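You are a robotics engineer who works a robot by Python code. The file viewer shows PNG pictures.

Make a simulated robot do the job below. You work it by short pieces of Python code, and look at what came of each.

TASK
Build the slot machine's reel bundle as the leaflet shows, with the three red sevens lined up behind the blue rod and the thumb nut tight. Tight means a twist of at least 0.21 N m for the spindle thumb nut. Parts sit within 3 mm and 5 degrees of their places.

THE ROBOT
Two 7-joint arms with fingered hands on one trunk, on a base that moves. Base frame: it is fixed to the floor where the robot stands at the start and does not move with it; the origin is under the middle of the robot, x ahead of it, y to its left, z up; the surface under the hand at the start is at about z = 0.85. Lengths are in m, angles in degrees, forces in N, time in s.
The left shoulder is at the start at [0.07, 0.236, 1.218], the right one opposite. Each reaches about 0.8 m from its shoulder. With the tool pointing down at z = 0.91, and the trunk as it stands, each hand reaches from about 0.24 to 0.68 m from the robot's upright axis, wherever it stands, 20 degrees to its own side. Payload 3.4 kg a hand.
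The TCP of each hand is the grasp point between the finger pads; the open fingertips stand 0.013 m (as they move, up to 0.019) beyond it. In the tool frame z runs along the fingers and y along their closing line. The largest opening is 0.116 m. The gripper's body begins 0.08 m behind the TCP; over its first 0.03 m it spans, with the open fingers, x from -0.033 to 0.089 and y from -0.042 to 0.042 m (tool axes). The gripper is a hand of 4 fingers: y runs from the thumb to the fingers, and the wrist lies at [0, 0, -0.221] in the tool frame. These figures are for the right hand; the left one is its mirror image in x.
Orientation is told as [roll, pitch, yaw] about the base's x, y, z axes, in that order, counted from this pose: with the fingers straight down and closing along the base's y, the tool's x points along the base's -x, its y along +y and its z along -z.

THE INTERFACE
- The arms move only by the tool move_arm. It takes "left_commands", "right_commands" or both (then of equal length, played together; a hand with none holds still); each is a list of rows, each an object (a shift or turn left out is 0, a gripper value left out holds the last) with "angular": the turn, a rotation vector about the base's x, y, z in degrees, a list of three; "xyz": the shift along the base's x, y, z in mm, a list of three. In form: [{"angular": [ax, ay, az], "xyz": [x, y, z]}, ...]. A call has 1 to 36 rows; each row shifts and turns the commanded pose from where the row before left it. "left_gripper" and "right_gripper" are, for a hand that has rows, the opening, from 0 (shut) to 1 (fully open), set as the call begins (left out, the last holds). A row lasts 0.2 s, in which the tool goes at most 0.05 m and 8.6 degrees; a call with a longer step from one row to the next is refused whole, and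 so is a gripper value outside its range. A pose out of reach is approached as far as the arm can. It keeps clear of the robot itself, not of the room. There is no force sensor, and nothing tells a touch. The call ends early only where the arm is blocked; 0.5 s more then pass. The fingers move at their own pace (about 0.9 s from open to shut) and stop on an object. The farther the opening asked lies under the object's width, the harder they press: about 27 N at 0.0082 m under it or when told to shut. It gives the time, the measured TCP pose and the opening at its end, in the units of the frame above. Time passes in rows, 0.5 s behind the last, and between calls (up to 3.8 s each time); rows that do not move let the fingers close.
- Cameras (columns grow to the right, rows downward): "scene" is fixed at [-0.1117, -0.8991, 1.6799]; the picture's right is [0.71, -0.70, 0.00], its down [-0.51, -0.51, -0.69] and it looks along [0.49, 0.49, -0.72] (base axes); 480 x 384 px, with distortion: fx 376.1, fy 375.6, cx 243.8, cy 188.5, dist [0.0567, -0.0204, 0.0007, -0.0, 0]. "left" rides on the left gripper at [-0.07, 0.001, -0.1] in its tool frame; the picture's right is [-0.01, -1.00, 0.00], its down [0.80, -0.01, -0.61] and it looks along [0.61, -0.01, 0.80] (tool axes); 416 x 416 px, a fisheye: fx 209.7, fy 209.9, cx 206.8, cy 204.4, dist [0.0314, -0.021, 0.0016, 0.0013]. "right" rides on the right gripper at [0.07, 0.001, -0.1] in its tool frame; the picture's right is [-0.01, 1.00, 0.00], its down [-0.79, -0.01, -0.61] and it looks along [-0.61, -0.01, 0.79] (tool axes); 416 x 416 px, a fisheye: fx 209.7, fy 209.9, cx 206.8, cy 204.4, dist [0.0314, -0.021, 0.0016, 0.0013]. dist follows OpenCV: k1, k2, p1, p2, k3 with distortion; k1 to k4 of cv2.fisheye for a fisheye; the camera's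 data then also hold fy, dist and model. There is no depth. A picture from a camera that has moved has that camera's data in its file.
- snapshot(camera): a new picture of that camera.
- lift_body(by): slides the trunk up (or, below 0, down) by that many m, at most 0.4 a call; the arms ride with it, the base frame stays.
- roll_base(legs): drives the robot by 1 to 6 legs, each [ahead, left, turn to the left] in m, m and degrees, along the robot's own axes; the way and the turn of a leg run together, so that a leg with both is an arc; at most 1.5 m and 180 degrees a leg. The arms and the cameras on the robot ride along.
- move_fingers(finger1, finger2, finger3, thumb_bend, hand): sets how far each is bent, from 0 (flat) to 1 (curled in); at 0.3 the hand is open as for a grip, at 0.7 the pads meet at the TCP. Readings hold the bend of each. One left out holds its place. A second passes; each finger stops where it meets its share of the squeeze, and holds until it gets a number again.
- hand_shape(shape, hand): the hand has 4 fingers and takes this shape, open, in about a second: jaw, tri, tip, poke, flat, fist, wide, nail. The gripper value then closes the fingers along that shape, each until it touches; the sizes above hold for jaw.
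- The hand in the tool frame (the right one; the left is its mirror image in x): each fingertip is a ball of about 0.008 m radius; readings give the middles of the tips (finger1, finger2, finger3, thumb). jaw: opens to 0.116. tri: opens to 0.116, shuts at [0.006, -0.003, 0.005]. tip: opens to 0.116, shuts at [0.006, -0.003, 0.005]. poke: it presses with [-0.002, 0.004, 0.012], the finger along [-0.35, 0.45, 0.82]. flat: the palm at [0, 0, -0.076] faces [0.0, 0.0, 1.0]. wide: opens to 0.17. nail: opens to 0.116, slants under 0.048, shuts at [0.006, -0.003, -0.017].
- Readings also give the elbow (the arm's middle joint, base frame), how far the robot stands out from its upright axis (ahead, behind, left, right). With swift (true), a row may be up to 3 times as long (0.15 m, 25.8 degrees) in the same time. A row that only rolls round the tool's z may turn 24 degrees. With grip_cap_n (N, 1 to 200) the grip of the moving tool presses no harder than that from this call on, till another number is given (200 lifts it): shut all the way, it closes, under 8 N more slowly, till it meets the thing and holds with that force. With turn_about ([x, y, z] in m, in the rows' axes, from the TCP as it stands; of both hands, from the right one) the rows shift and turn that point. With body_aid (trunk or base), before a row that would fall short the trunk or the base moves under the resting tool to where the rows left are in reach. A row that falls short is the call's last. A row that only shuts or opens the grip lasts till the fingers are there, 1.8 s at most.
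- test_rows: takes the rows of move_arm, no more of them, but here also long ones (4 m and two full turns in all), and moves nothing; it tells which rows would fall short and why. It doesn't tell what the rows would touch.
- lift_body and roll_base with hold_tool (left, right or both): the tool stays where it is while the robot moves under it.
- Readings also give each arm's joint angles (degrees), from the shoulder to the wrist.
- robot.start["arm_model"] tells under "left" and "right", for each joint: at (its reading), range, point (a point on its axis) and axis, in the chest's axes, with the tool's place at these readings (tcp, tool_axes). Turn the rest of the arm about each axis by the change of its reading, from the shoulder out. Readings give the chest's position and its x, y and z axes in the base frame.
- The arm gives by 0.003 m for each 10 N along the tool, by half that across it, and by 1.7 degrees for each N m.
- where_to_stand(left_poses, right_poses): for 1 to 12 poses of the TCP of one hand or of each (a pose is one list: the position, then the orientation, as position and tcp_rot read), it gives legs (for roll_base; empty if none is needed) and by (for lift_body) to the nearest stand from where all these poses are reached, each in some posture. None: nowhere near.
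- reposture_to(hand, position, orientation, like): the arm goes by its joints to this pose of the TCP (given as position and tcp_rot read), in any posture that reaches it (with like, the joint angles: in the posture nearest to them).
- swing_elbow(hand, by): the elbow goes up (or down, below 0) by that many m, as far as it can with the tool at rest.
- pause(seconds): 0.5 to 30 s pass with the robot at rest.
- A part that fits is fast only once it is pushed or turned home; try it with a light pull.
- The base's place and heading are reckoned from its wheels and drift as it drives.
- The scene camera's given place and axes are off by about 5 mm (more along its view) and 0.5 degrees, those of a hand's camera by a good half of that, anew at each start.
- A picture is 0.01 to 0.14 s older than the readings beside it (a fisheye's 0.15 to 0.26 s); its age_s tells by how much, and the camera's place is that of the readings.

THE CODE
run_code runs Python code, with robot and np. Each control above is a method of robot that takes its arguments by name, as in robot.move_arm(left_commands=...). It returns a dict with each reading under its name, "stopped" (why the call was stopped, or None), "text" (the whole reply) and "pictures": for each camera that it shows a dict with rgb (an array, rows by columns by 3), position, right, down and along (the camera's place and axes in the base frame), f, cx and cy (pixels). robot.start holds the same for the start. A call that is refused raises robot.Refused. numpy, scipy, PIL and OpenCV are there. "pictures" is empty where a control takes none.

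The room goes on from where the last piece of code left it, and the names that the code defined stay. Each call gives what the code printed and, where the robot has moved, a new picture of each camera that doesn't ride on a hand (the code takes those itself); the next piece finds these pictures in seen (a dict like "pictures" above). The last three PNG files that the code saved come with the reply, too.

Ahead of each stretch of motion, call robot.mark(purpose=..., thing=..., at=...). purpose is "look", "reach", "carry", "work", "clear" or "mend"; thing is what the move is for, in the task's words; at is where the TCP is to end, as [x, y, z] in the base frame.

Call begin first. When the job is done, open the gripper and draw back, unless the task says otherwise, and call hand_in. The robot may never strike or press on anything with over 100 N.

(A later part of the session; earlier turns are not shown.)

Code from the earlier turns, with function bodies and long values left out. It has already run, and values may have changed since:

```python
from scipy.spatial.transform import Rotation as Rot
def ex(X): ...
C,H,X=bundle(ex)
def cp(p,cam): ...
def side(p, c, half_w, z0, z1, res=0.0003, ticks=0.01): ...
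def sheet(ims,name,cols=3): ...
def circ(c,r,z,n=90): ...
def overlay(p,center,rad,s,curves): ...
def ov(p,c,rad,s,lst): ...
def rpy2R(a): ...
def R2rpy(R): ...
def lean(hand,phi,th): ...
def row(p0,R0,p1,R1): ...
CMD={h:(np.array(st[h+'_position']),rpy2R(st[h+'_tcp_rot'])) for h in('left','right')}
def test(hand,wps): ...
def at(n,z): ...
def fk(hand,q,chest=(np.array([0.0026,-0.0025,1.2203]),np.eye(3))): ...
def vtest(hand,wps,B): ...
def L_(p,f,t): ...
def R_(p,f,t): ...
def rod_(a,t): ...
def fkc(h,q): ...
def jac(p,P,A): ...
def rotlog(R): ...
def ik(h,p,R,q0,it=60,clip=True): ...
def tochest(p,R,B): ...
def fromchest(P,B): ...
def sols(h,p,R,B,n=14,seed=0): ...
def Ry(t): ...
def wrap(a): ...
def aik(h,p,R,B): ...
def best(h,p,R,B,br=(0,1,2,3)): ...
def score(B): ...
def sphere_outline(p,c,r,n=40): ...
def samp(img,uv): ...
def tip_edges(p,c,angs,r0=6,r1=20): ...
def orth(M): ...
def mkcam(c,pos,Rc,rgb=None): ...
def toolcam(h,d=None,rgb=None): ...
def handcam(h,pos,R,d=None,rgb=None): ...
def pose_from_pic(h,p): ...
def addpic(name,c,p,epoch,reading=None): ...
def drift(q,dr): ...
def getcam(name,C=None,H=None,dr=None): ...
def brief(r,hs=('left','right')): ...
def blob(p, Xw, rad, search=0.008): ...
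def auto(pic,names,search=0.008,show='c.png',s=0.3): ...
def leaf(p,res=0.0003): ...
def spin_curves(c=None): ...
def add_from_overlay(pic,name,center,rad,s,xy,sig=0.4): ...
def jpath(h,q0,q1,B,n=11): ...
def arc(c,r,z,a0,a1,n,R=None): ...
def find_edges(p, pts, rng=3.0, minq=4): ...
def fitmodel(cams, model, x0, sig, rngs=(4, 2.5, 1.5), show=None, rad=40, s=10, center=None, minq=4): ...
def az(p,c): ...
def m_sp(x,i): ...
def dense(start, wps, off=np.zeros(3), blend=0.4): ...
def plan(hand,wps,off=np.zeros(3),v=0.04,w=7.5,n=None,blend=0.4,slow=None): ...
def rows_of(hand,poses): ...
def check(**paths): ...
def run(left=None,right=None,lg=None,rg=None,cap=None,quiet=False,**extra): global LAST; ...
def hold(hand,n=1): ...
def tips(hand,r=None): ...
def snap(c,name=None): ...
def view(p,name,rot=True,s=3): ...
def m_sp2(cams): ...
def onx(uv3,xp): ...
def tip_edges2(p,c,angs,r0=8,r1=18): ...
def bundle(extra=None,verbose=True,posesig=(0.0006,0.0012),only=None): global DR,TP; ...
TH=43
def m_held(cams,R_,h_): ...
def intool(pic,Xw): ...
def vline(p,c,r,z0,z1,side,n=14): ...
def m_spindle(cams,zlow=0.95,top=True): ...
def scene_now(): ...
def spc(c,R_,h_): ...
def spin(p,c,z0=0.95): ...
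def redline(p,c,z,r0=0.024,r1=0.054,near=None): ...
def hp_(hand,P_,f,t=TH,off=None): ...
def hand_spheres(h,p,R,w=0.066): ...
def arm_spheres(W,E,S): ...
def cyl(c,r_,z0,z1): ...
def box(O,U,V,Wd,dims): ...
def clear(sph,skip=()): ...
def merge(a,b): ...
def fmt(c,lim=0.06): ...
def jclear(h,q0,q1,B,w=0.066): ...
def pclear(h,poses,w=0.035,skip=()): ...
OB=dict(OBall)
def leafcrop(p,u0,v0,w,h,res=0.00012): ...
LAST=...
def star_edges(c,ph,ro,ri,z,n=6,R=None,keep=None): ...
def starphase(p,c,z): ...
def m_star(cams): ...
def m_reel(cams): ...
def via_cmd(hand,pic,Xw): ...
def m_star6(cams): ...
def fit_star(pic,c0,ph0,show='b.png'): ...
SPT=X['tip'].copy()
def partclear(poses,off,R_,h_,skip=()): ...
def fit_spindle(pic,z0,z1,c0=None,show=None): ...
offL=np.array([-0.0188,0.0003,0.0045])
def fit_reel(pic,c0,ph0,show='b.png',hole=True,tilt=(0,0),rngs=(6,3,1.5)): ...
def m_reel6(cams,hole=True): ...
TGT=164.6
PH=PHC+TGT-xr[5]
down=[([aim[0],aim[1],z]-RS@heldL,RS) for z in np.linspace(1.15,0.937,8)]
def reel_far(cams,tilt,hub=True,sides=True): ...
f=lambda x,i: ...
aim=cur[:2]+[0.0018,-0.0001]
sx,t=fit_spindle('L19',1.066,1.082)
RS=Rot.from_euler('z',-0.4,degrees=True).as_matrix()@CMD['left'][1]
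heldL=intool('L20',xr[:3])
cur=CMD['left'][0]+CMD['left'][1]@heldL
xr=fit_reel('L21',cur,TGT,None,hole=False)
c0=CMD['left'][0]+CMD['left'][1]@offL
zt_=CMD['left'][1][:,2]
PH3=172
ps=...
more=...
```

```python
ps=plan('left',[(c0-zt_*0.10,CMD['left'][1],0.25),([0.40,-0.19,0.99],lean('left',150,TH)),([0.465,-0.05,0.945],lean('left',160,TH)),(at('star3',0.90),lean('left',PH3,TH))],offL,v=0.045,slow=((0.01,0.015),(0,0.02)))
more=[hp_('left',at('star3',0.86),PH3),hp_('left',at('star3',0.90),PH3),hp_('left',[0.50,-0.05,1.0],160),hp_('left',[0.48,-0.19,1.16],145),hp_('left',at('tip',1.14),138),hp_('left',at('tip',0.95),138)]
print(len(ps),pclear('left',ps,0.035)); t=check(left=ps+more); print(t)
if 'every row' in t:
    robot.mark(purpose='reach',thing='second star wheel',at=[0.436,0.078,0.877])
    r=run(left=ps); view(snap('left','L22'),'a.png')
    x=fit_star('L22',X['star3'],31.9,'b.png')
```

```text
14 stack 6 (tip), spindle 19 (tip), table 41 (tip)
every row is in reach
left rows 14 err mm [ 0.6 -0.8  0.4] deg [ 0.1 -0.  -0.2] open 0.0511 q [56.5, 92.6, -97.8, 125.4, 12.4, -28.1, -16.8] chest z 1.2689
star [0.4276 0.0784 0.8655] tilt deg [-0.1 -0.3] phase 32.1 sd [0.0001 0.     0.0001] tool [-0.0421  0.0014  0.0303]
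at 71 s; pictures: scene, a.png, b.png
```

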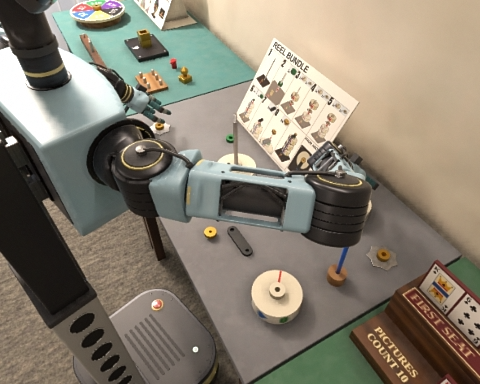

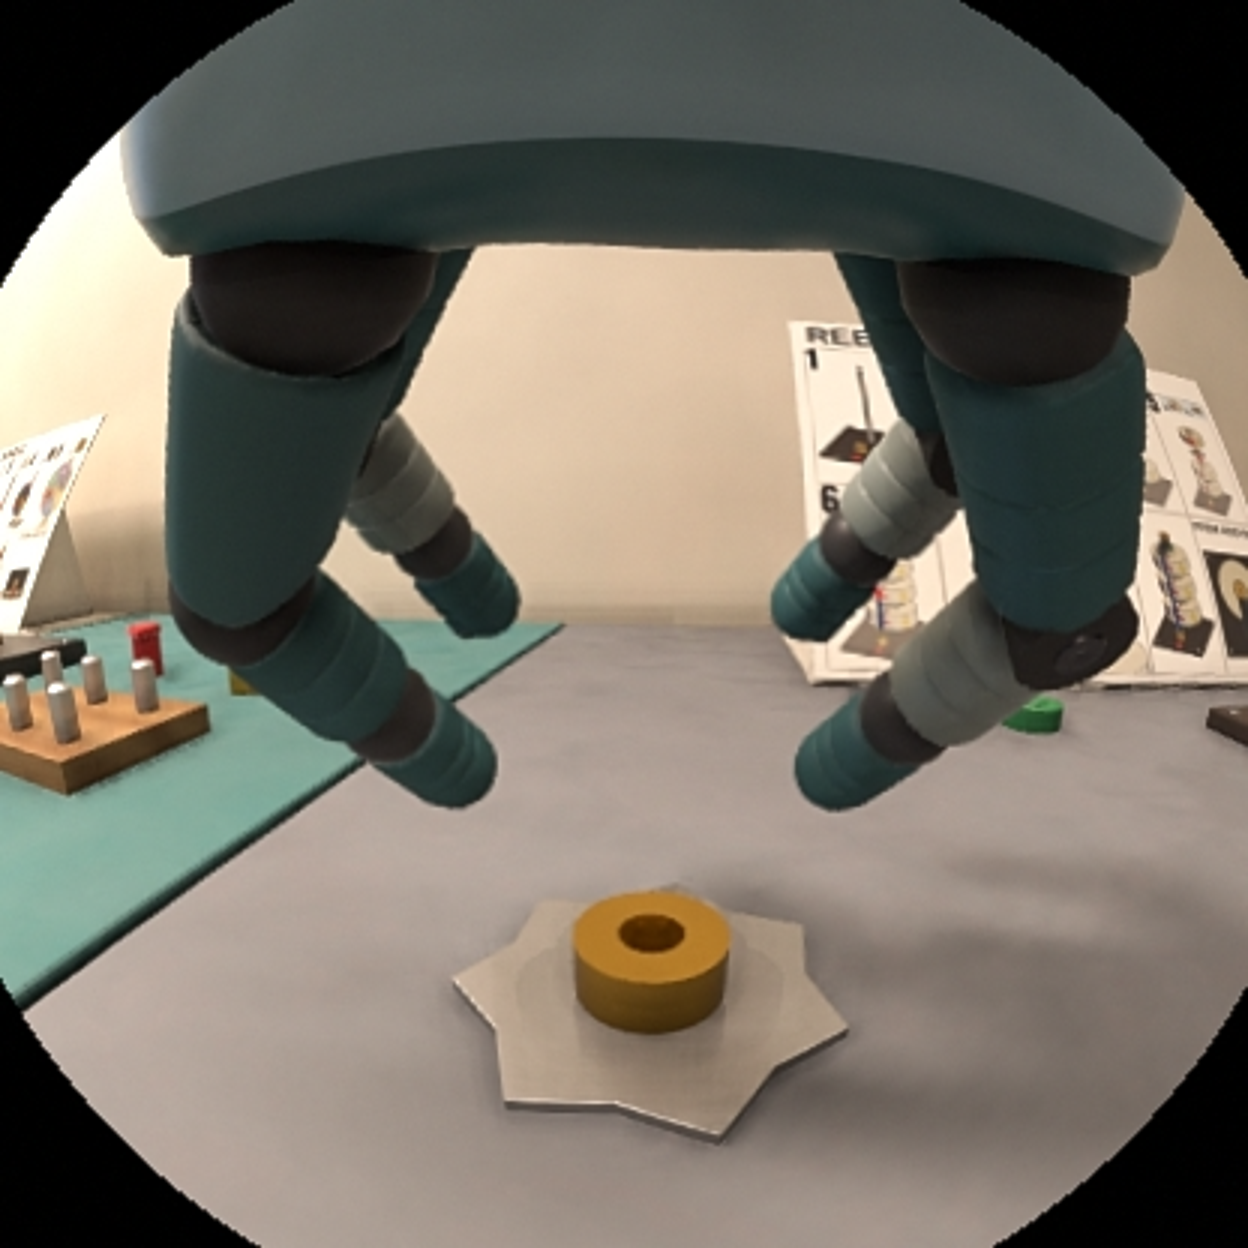

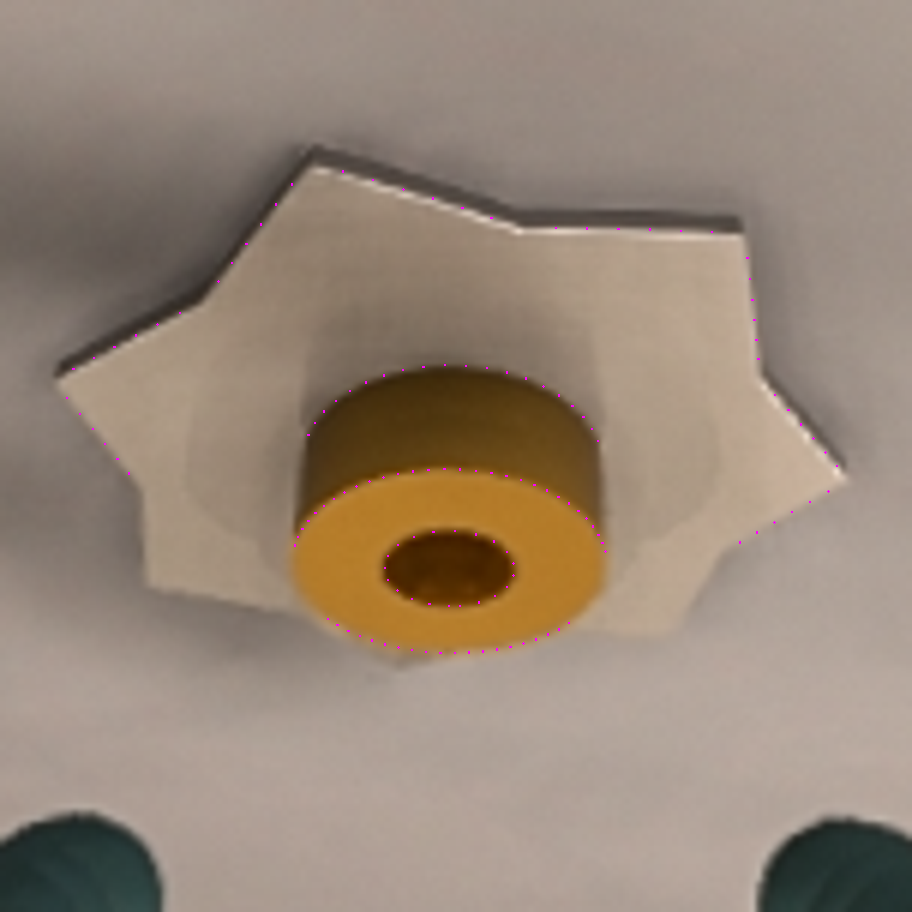

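```python
cS=via_cmd('left','L22',x[:3]); RP=CMD['left'][1]; print(cS)
ps=plan('left',[(cS+[-0.0005,0,-0.0045],RP)],offL,v=0.014,slow=((0,0.014),(0.005,0.007)))
r=run(left=ps)
r=run(left=hold('left',4),lg=0.15,cap=16); print(tips('left'))
snap('left','L23'); xs=fit_star('L23',cS,32.1,None); heldL=intool('L23',xs[:3])
PH=PH3+(48.9-51.43-xs[5]); RS=lean('left',PH,TH); print(PH)
c0=CMD['left'][0]+CMD['left'][1]@heldL
aim=np.array([0.4300,-0.3098])
ps=plan('left',[(c0+[0,0,0.04],RP),([0.50,-0.05,1.01],lean('left',160,TH)),([0.48,-0.19,1.165],lean('left',145,TH)),([aim[0],aim[1],1.111+0.016+0.013],RS)],heldL,v=0.045,slow=((0.008,0.008),(0.0,0.010)))
print(pclear('left',ps,0.02)); print(partclear(ps,heldL,0.04,0.016))
down=[([aim[0],aim[1],z]-RS@heldL,RS) for z in np.linspace(1.1,0.954,6)]
t=check(left=ps+down); print(len(ps),t)
if 'every row' in t and abs(xs[3])+abs(xs[4])<0.08:
    robot.mark(purpose='carry',thing='second star wheel',at=[float(v) for v in down[-1][0]])
    r=run(left=ps); print(tips('left'))
    view(snap('left','L24'),'a.png')
    xs=fit_star('L24',CMD['left'][0]+CMD['left'][1]@heldL,-2.5,'b.png'); sx,t=fit_spindle('L24',0.99,1.078)
    print('lateral star-spindle mm',(xs[:2]-sx[:2])@t*1000,t)
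```

```text
[0.4268 0.0783 0.8652]
left rows 5 err mm [-0.8 -0.1  1. ] deg [ 0.3 -0.3 -0.2] open 0.0513 q [53.0, 87.1, -100.1, 119.7, -0.2, -27.4, -5.3] chest z 1.2686
left rows 4 err mm [-0.4 -0.6  0.5] deg [-0.2 -0.2 -0.1] open 0.0301 q [53.0, 87.1, -100.0, 119.5, -0.1, -26.9, -5.1] chest z 1.2686
[[-0.0189  0.0269  0.005 ]
 [ 0.0194  0.0072 -0.001 ]
 [ 0.0187 -0.0068 -0.0014]
 [-0.0171 -0.0227  0.0036]]
Traceback (most recent call last):
  File "code66", line 6, in <module>
    snap('left','L23'); xs=fit_star('L23',cS,32.1,None); heldL=intool('L23',xs[:3])
                           ~~~~~~~~^^^^^^^^^^^^^^^^^^^^
  File "code51", line 9, in fit_star
    x,sd,ims=fitmodel([p],m_star6([p]),list(c0)+[0,0,ph0],[.004,.004,.003,.08,.08,6],rngs=(5,3,1.5),rad=76,s=6,show=show)
             ~~~~~~~~^^^^^^^^^^^^^^^^^^^^^^^^^^^^^^^^^^^^^^^^^^^^^^^^^^^^^^^^^^^^^^^^^^^^^^^^^^^^^^^^^^^^^^^^^^^^^^^^^^^^
  File "code23", line 24, in fitmodel
    so=least_squares(res,x,x_scale=np.minimum(sig,np.maximum(0.001,sig/10)),loss='cauchy',f_scale=1.5); x=so.x
ValueError: could not broadcast input array from shape (122,) into shape (128,)
at 74 s; pictures: scene
```

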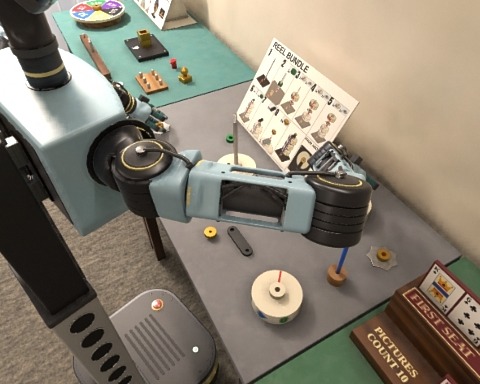

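```python
def m_star6(cams,c0,ph0):
    A=[az(p,c0) for p in cams]
    idx=[[j for j,(k,s_) in enumerate([(k,s_) for k in range(7) for s_ in(1,-1)]) if abs(wrap(ph0+k*360/7+s_*90/7-a))<100] for a in A]
    def f(x,i):
        c=x[:3]; a=A[i]; Rt=Rot.from_rotvec([x[3],x[4],0]).as_matrix(); E=star_edges(c,x[5],0.0404,0.0322,-0.0132,6,Rt)
        return [arc(c,0.015,0,a-75,a+75,30,Rt),arc(c,0.015,0,a+125,a+235,20,Rt),arc(c,0.015,-0.0132,a-70,a+70,20,Rt),arc(c,0.0062,0,0,350,20,Rt)]+[E[j] for j in idx[i]]
    return f
def fit_star(pic,c0,ph0,show='b.png'):
    p=getcam(pic)
    x,sd,ims=fitmodel([p],m_star6([p],c0,ph0),list(c0)+[0,0,ph0],[.004,.004,.003,.08,.08,6],rngs=(6,4,3,1.5),rad=76,s=6,show=show)
    print('star',x[:3],'tilt deg',np.round(np.degrees(x[3:5]),1),'phase %.1f'%x[5],'sd',sd[:3],'tool',intool(pic,x[:3])); return x
view(snap('left','L23'),'a.png'); xs=fit_star('L23',cS,32.1); print(LAST['left_bend'])
```

```text
star [0.4263 0.0815 0.8649] tilt deg [-0.2 -0.5] phase 33.9 sd [0.0001 0.     0.0001] tool [-0.0163 -0.0028  0.0012]
[0.57, 0.72, 0.72, 0.58]
at 74 s; pictures: a.png, b.png
```

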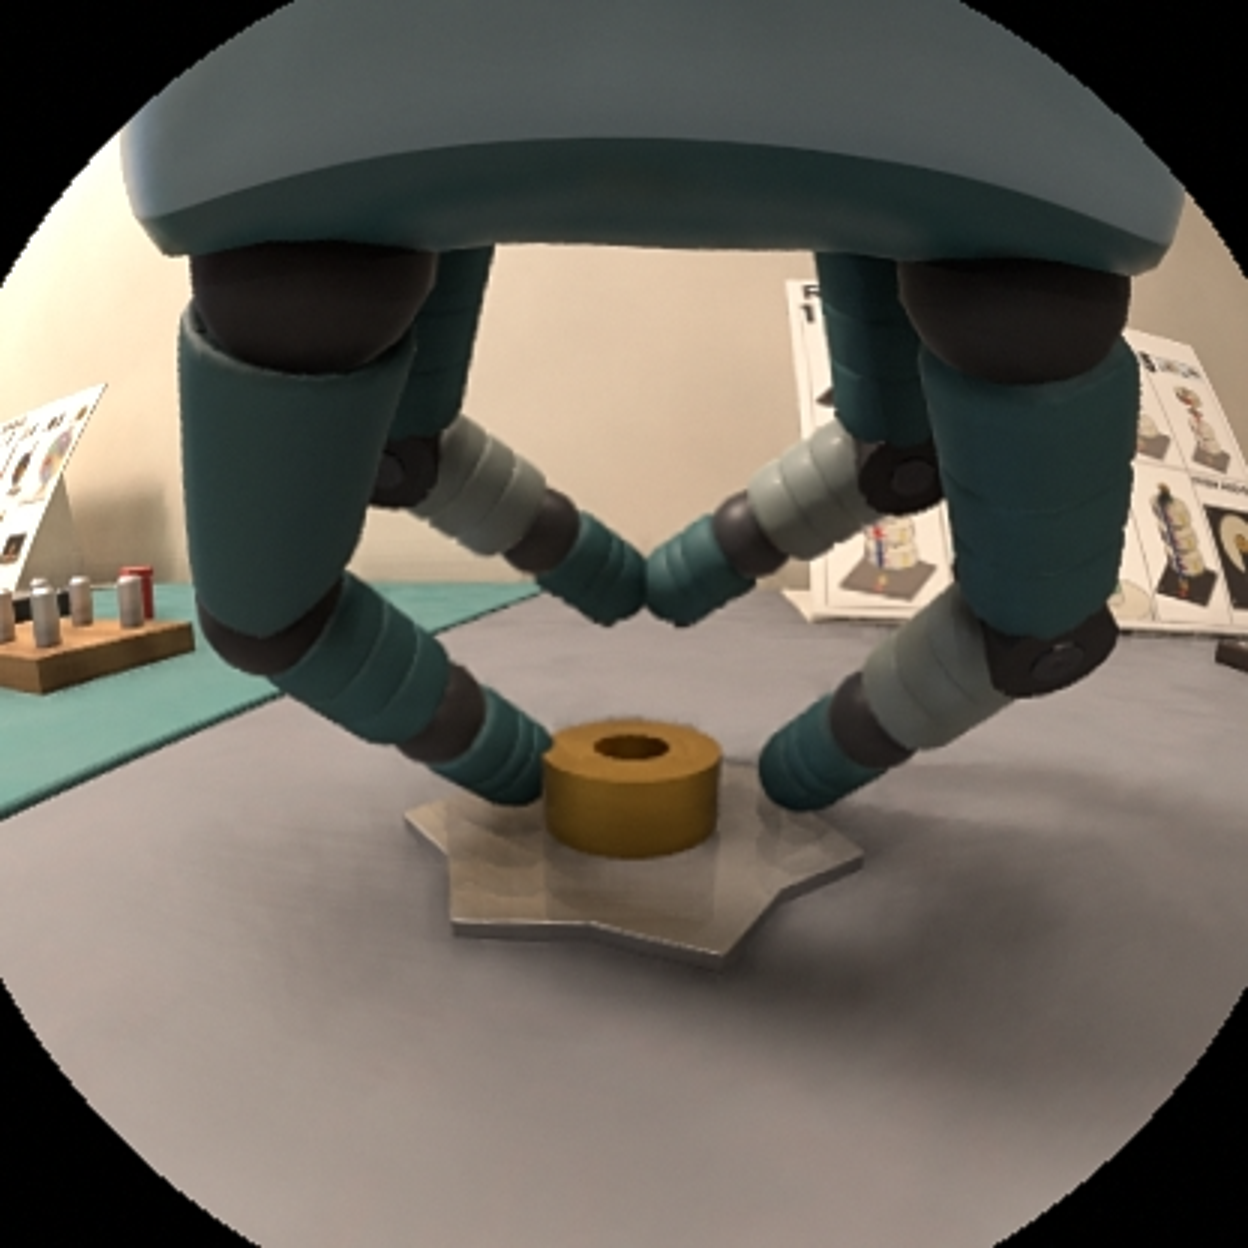

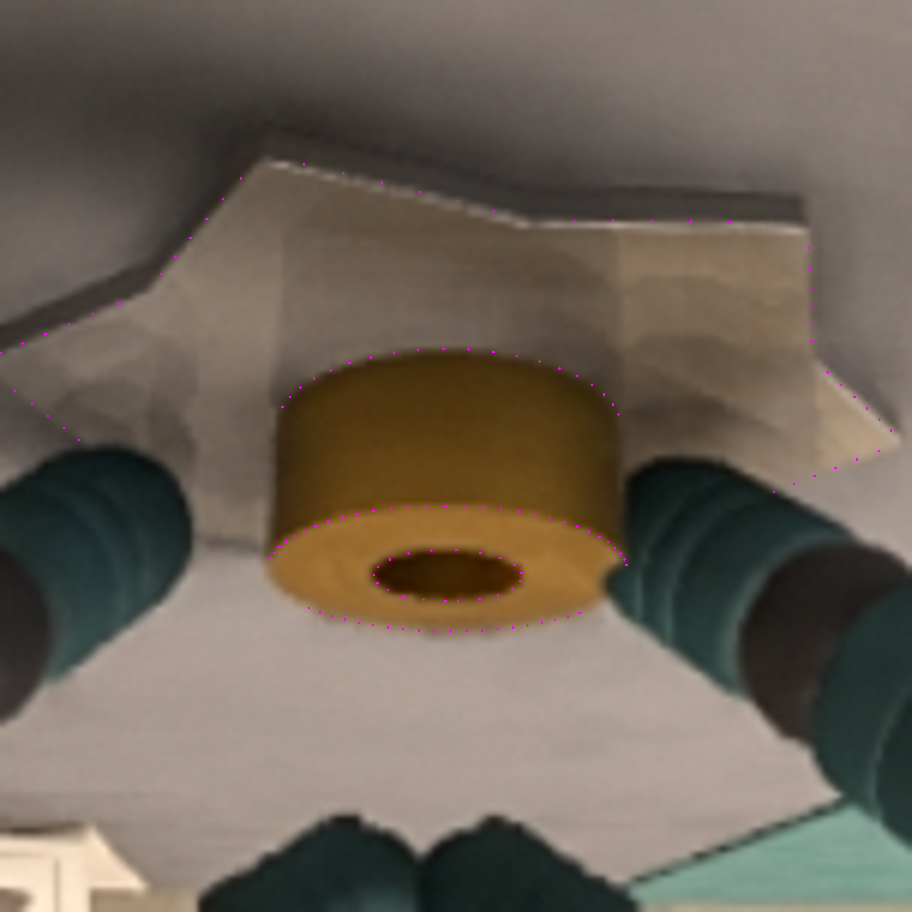

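```python
cS=via_cmd('left','L23',xs[:3]); print(cS)
ps=plan('left',[(cS+[0,0,-0.0027],RP)],offL,v=0.01)
robot.mark(purpose='mend',thing='second star wheel',at=[float(v) for v in ps[-1][0]])
r=run(left=hold('left',1)+ps,lg=0.38,cap=200)
r=run(left=hold('left',4),lg=0.15,cap=16); print(tips('left'))
view(snap('left','L23'),'a.png'); xs=fit_star('L23',cS,33.9)
```

```text
[0.4263 0.0815 0.8648]
left rows 2 err mm [-0.4  0.  -1.2] deg [ 0.2 -0.1 -0.1] open 0.0409 q [53.0, 87.4, -100.0, 119.3, 0.1, -26.6, -5.6] chest z 1.2686
left rows 4 err mm [-0.4  0.1 -1.3] deg [ 0.1 -0.1 -0.2] open 0.0397 q [53.0, 87.4, -100.0, 119.4, 0.1, -26.6, -5.6] chest z 1.2686
[[-0.0189  0.0263  0.0039]
 [ 0.0188  0.017   0.003 ]
 [ 0.0187 -0.0182  0.0024]
 [-0.0187 -0.0317  0.0037]]
star [0.4295 0.0806 0.8637] tilt deg [4.2 3.8] phase 41.7 sd [0.0003 0.0001 0.0002] tool [-0.0152  0.0011  0.0051]
at 77 s; pictures: scene, a.png, b.png
```

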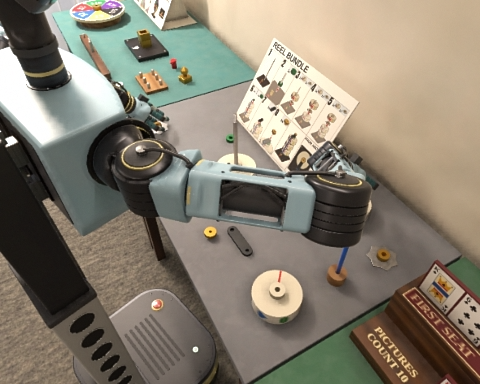

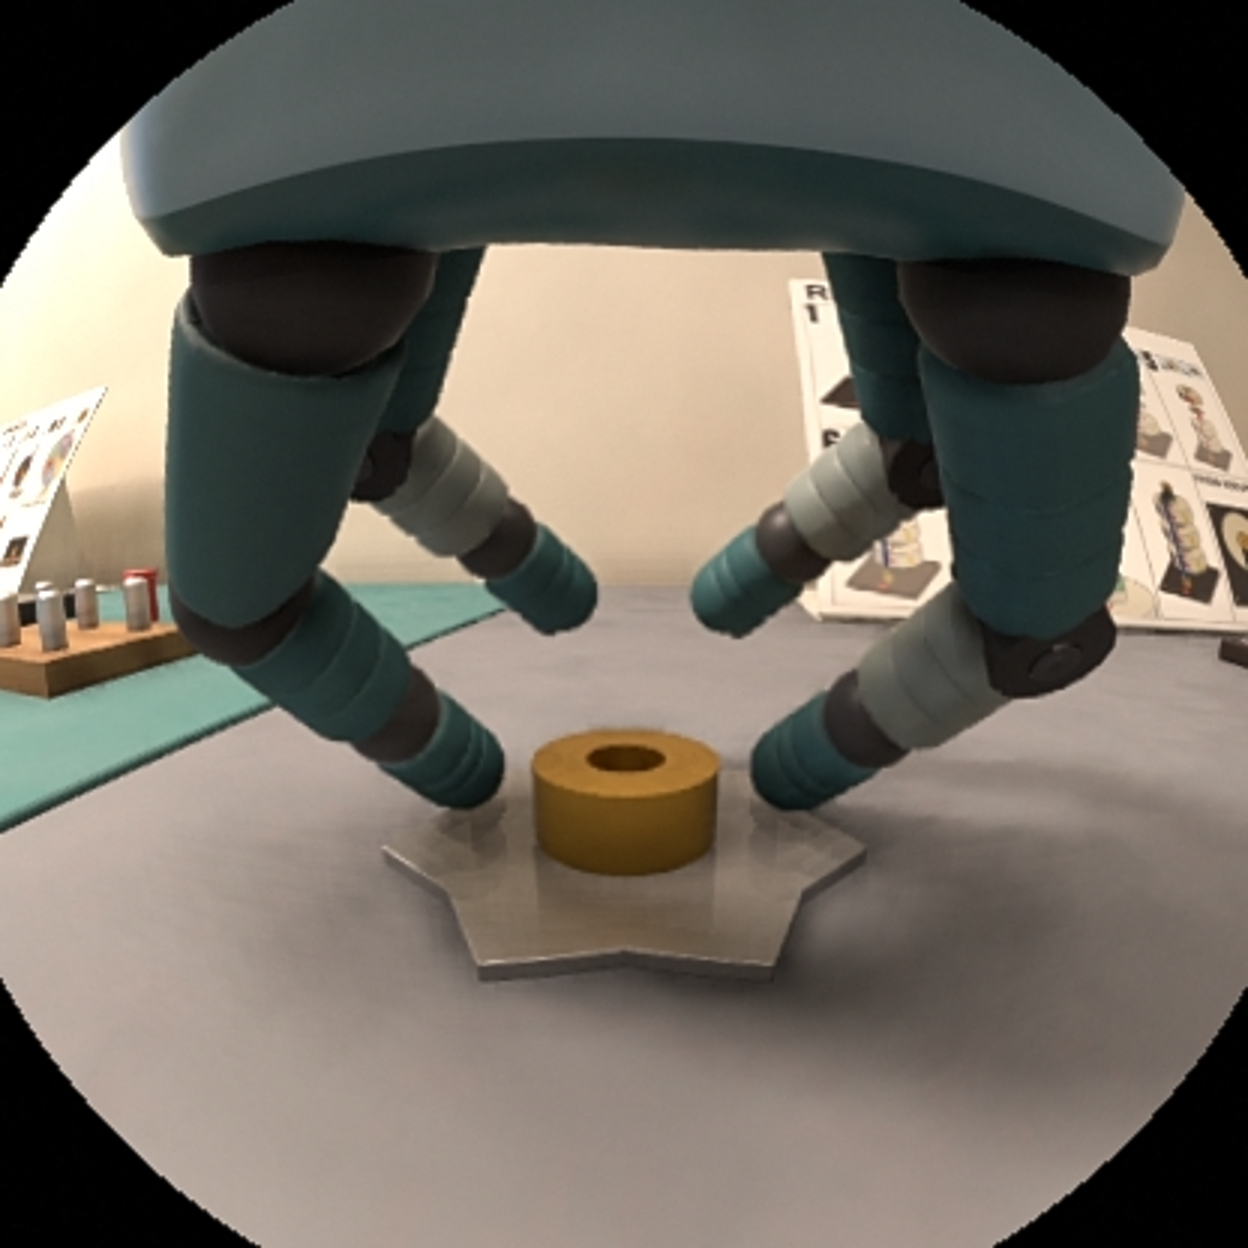

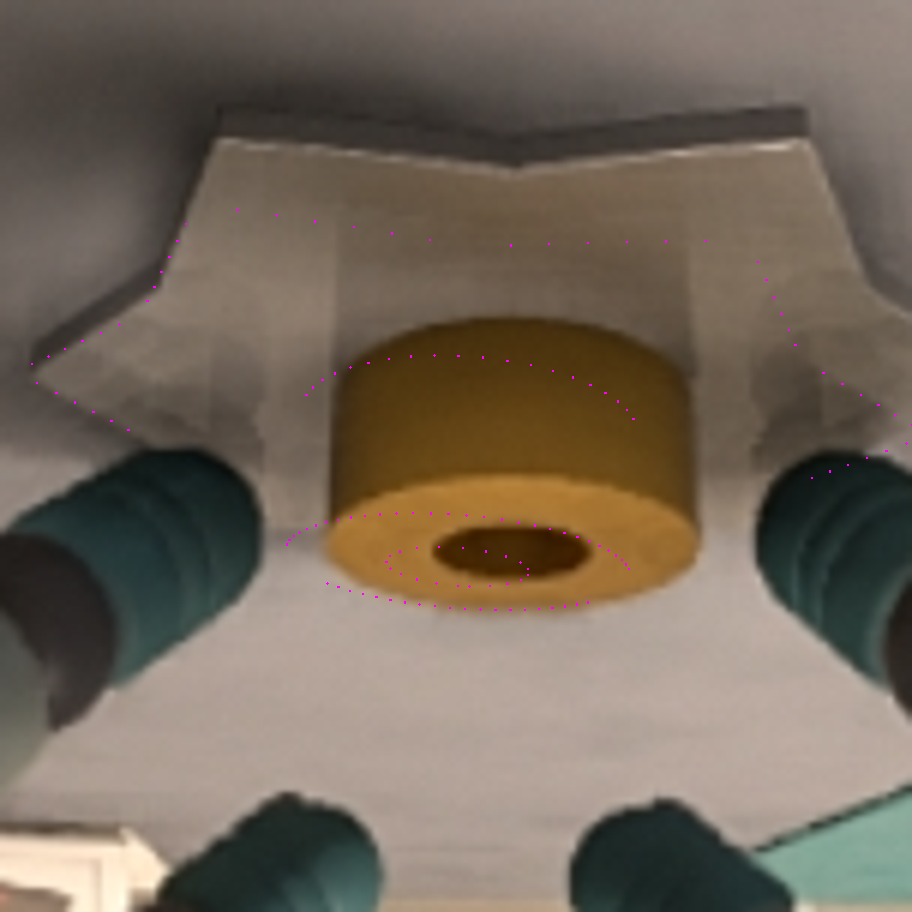

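```python
xs=fit_star('L23',[0.4255,0.0845,0.8648],43); print(intool('L23',xs[:3]))
h_=intool('L23',xs[:3]); up=CMD['left'][1].T@[0,0,1]
for k in(0,3): print('tip above plate mm',((tips('left')[k]-h_)@up+0.0132)*1000)
print(via_cmd('left','L23',xs[:3]),CMD['left'][0]+CMD['left'][1]@offL)
```

```text
star [0.4222 0.0865 0.8654] tilt deg [-0.4 -0.3] phase 44.0 sd [0.0001 0.     0.0001] tool [-0.0199 -0.0037 -0.0016]
[-0.0199 -0.0037 -0.0016]
tip above plate mm 9.827364637821145
tip above plate mm 10.110035050157478
[0.422  0.0861 0.8658] [0.4263 0.0815 0.8621]
at 77 s; pictures: b.png
```

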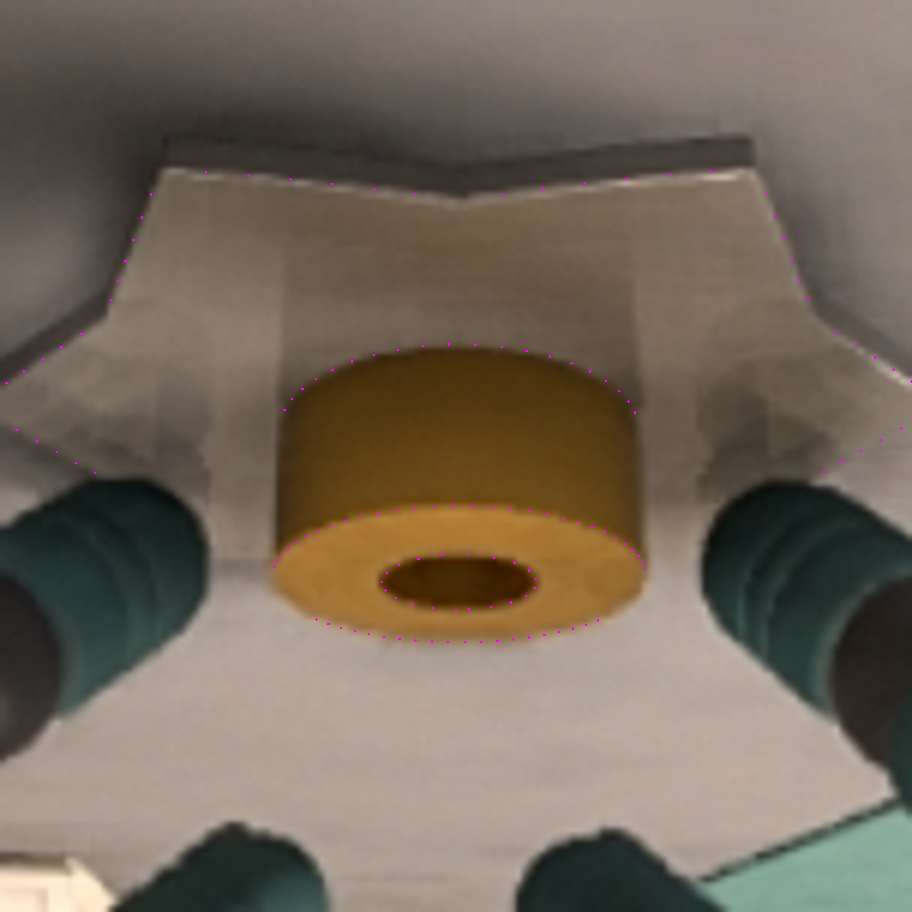

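```python
cS=via_cmd('left','L23',xs[:3]); c0=CMD['left'][0]+CMD['left'][1]@offL
ps=[(c0+[0,0,0.005]-RP@offL,RP),(np.array([cS[0],cS[1],c0[2]+0.005])-RP@offL,RP),(cS+[0,0,-0.0012]-RP@offL,RP)]
r=run(left=ps,lg=0.39,cap=200); print(tips('left'))
view(snap('left','L23'),'a.png'); xs=fit_star('L23',cS,44)
h_=intool('L23',xs[:3]); fw=CMD['left'][1].T@[np.cos(np.radians(PH3+180)),np.sin(np.radians(PH3+180)),0]
for k in(0,3): print('tip above plate mm',((tips('left')[k]-h_)@up+0.0132)*1000,'beyond centre',(tips('left')[k]-h_)@fw*1000)
```

```text
left rows 3 err mm [-0.6  1.4  0.3] deg [ 0.1 -0.1 -0.2] open 0.0452 q [52.8, 89.0, -99.9, 119.8, -0.2, -25.5, -5.6] chest z 1.2686
[[-0.0192  0.0297  0.0038]
 [ 0.0188  0.031   0.005 ]
 [ 0.0185 -0.0291  0.0037]
 [-0.019  -0.0295  0.0037]]
star [0.4204 0.086  0.8647] tilt deg [ 0.  -0.4] phase 43.6 sd [0.0001 0.     0.0001] tool [-0.0197  0.0017  0.0034]
tip above plate mm 13.244401775601082 beyond centre 0.6019293078802594
tip above plate mm 13.453936817775498 beyond centre 0.6800002121978074
at 78 s; pictures: scene, a.png, b.png
```

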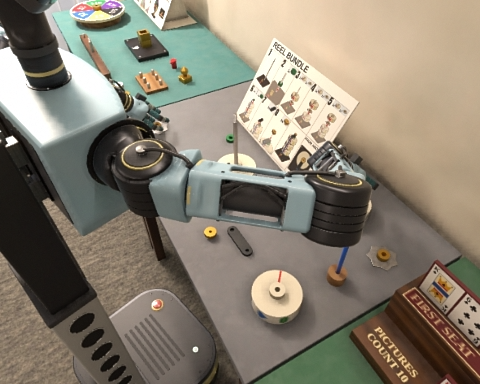

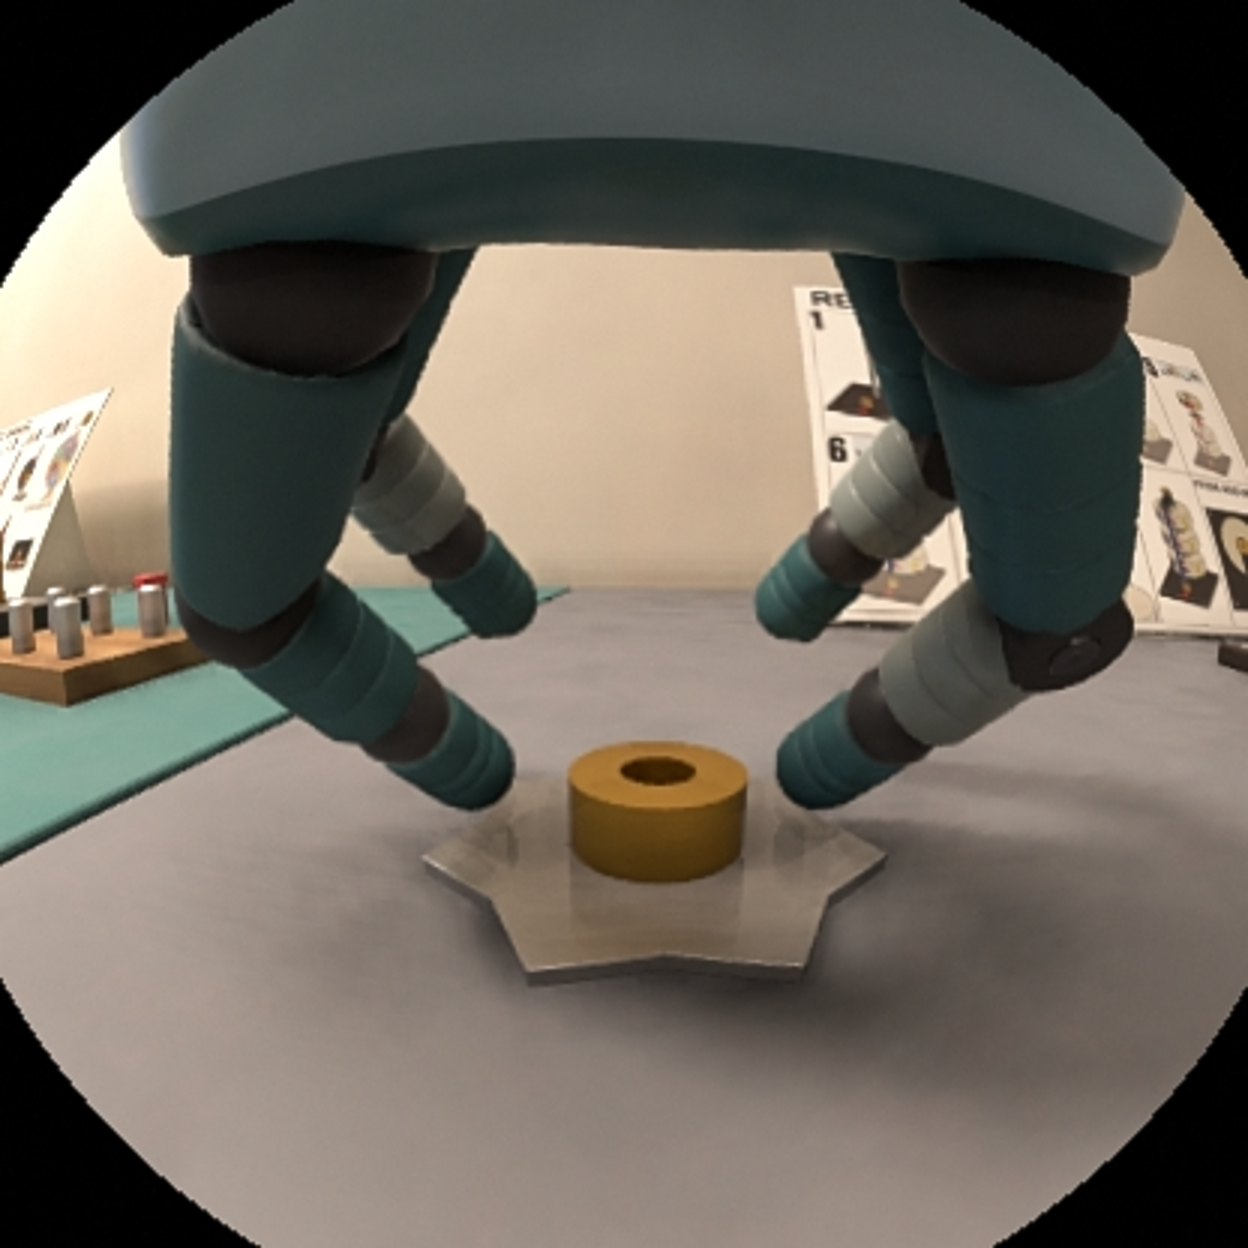

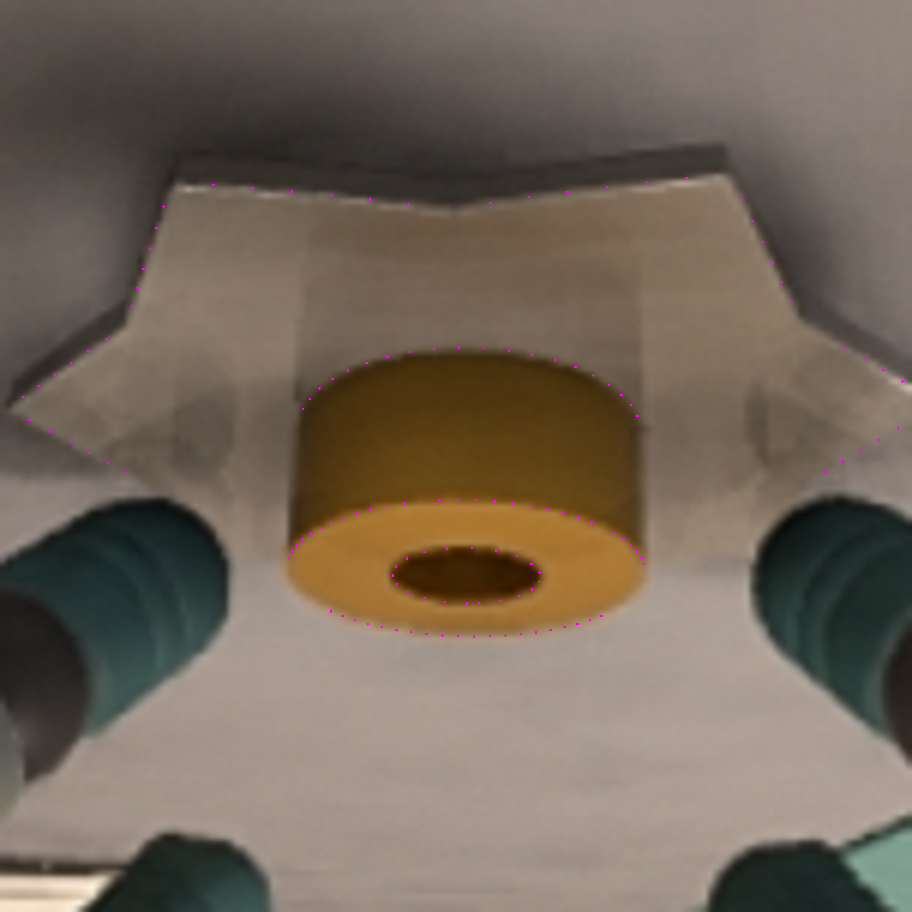

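```python
p_,R_=CMD['left']
r=run(left=[(p_+[-0.0008,-0.0013,-0.0016],R_)]*5,lg=0.15,cap=16); print(tips('left'))
view(snap('left','L23'),'a.png'); xs=fit_star('L23',xs[:3],43.6)
h_=intool('L23',xs[:3])
for k in(0,3): print('tip above plate mm',((tips('left')[k]-h_)@up+0.0132)*1000,'beyond centre',(tips('left')[k]-h_)@fw*1000)
```

```text
left rows 5 err mm [-0.8  1.7 -0.3] deg [ 0.1 -0.1 -0.2] open 0.0222 q [52.6, 88.7, -99.9, 119.8, -0.7, -25.8, -5.1] chest z 1.2686
[[-0.019   0.0209  0.0039]
 [ 0.0197  0.0058 -0.0001]
 [ 0.0188 -0.006  -0.0003]
 [-0.0192 -0.0192  0.0044]]
star [0.4199 0.0859 0.8658] tilt deg [ 0.  -0.5] phase 45.7 sd [0.0001 0.     0.0001] tool [-0.0177  0.0006  0.0015]
tip above plate mm 10.578390738286567 beyond centre 0.6785072639103845
tip above plate mm 10.076314215464482 beyond centre 0.8732357036177767
at 79 s; pictures: scene, a.png, b.png
```

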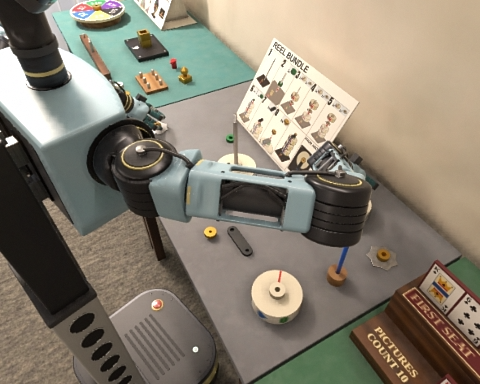

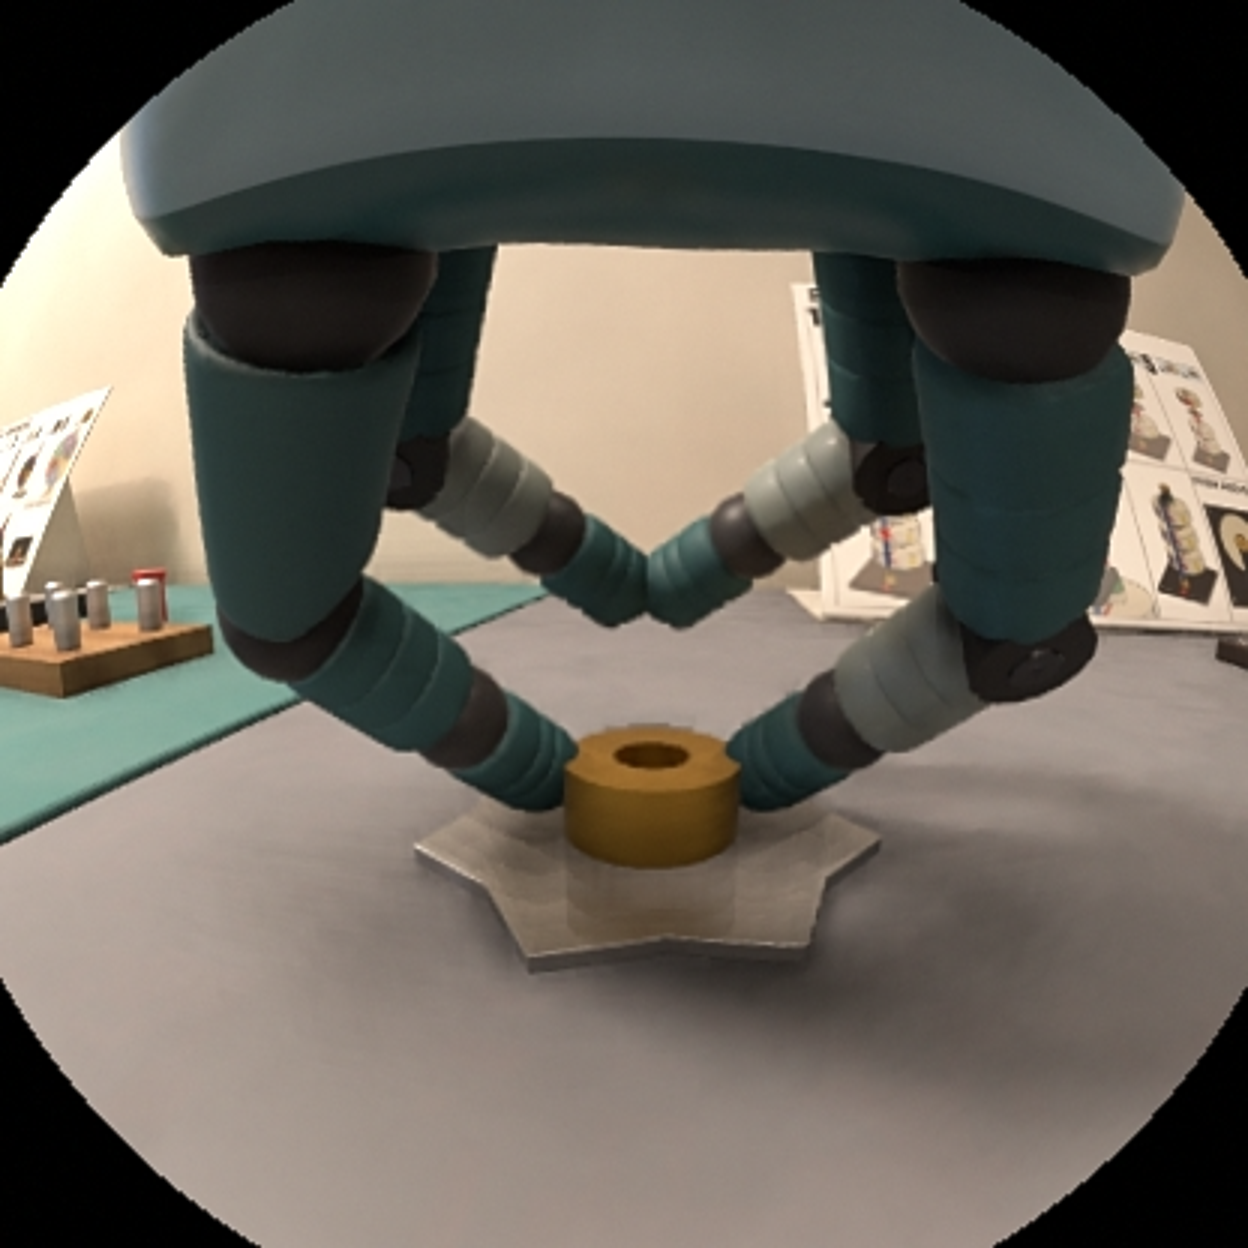

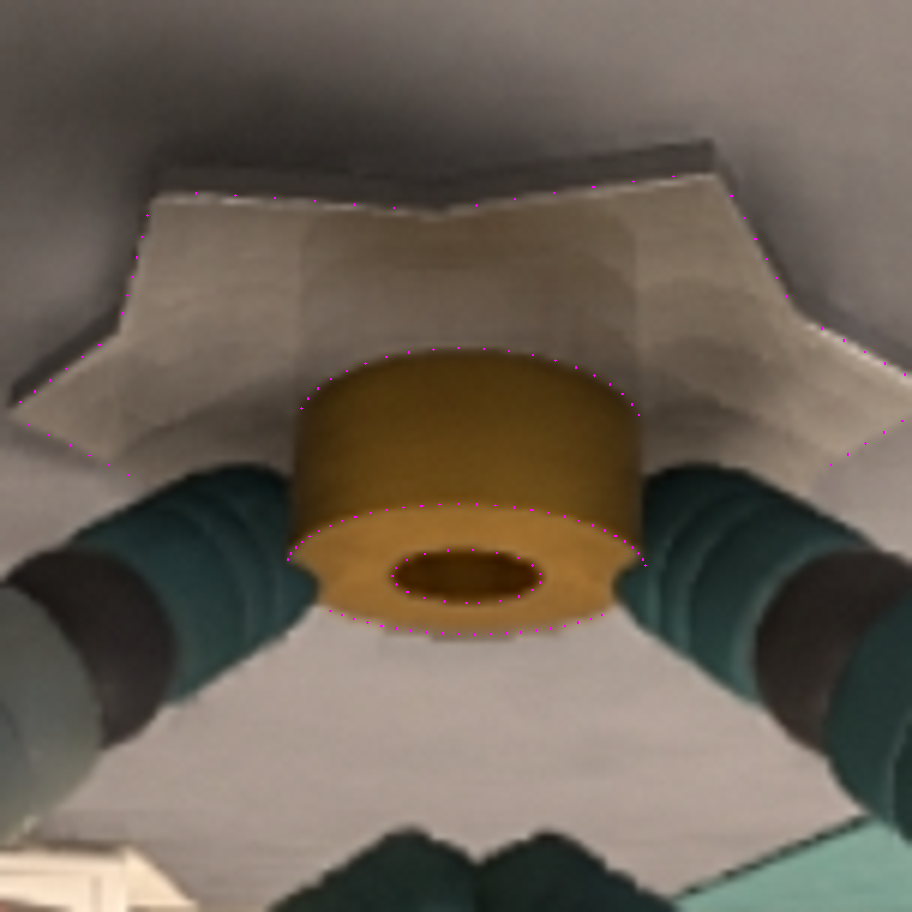

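```python
heldL=intool('L23',xs[:3])
PH=PH3+(48.9-51.43-xs[5]); RS=lean('left',PH,TH); print(PH)
c0=CMD['left'][0]+CMD['left'][1]@heldL
aim=np.array([0.4300,-0.3098])
ps=plan('left',[(c0+[0.005,0,0.04],RP),([0.50,-0.05,1.01],lean('left',155,TH)),([0.48,-0.19,1.165],lean('left',135,TH)),([aim[0],aim[1],1.111+0.016+0.013],RS)],heldL,v=0.045,slow=((0.008,0.008),(0.0,0.010)))
print(pclear('left',ps,0.02)); print(partclear(ps,heldL,0.04,0.016))
down=[([aim[0],aim[1],z]-RS@heldL,RS) for z in np.linspace(1.1,0.954,6)]
t=check(left=ps+down); print(len(ps),t)
if 'every row' in t:
    robot.mark(purpose='carry',thing='second star wheel',at=[float(v) for v in down[-1][0]])
    r=run(left=ps); print(tips('left'))
    view(snap('left','L24'),'a.png')
    xs=fit_star('L24',CMD['left'][0]+CMD['left'][1]@heldL,-2.5,'b.png'); sx,t=fit_spindle('L24',0.99,1.078)
    print('lateral star-spindle mm',(xs[:2]-sx[:2])@t*1000,t)
    Sx=scene_now(); side(Sx,SPT,0.06,1.06,1.18,0.00015).save('c.png')
```

```text
123.78507674716306
table 9 (tip), spindle 18 (tip)
table 4 (part), spindle 11 (part)
17 every row is in reach
left rows 17 err mm [-0.5  0.2 -0.7] deg [0.  0.2 0.1] open 0.0218 q [91.5, 37.2, -82.3, 123.4, 72.1, -60.0, -54.1] chest z 1.2692
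[[-0.0192  0.02    0.005 ]
 [ 0.0197  0.0058 -0.0001]
 [ 0.0188 -0.006  -0.0003]
 [-0.0192 -0.0192  0.0044]]
star [ 0.4305 -0.31    1.1388] tilt deg [-0.3  0.3] phase -1.3 sd [0.0001 0.0001 0.0001] tool [-0.0176  0.0005  0.0027]
L24 spindle [ 0.4294 -0.3108  0.0061] az 121
lateral star-spindle mm -1.4431122383755024 [-0.8582 -0.5133]
at 84 s; pictures: scene, a.png, b.png, c.png
```

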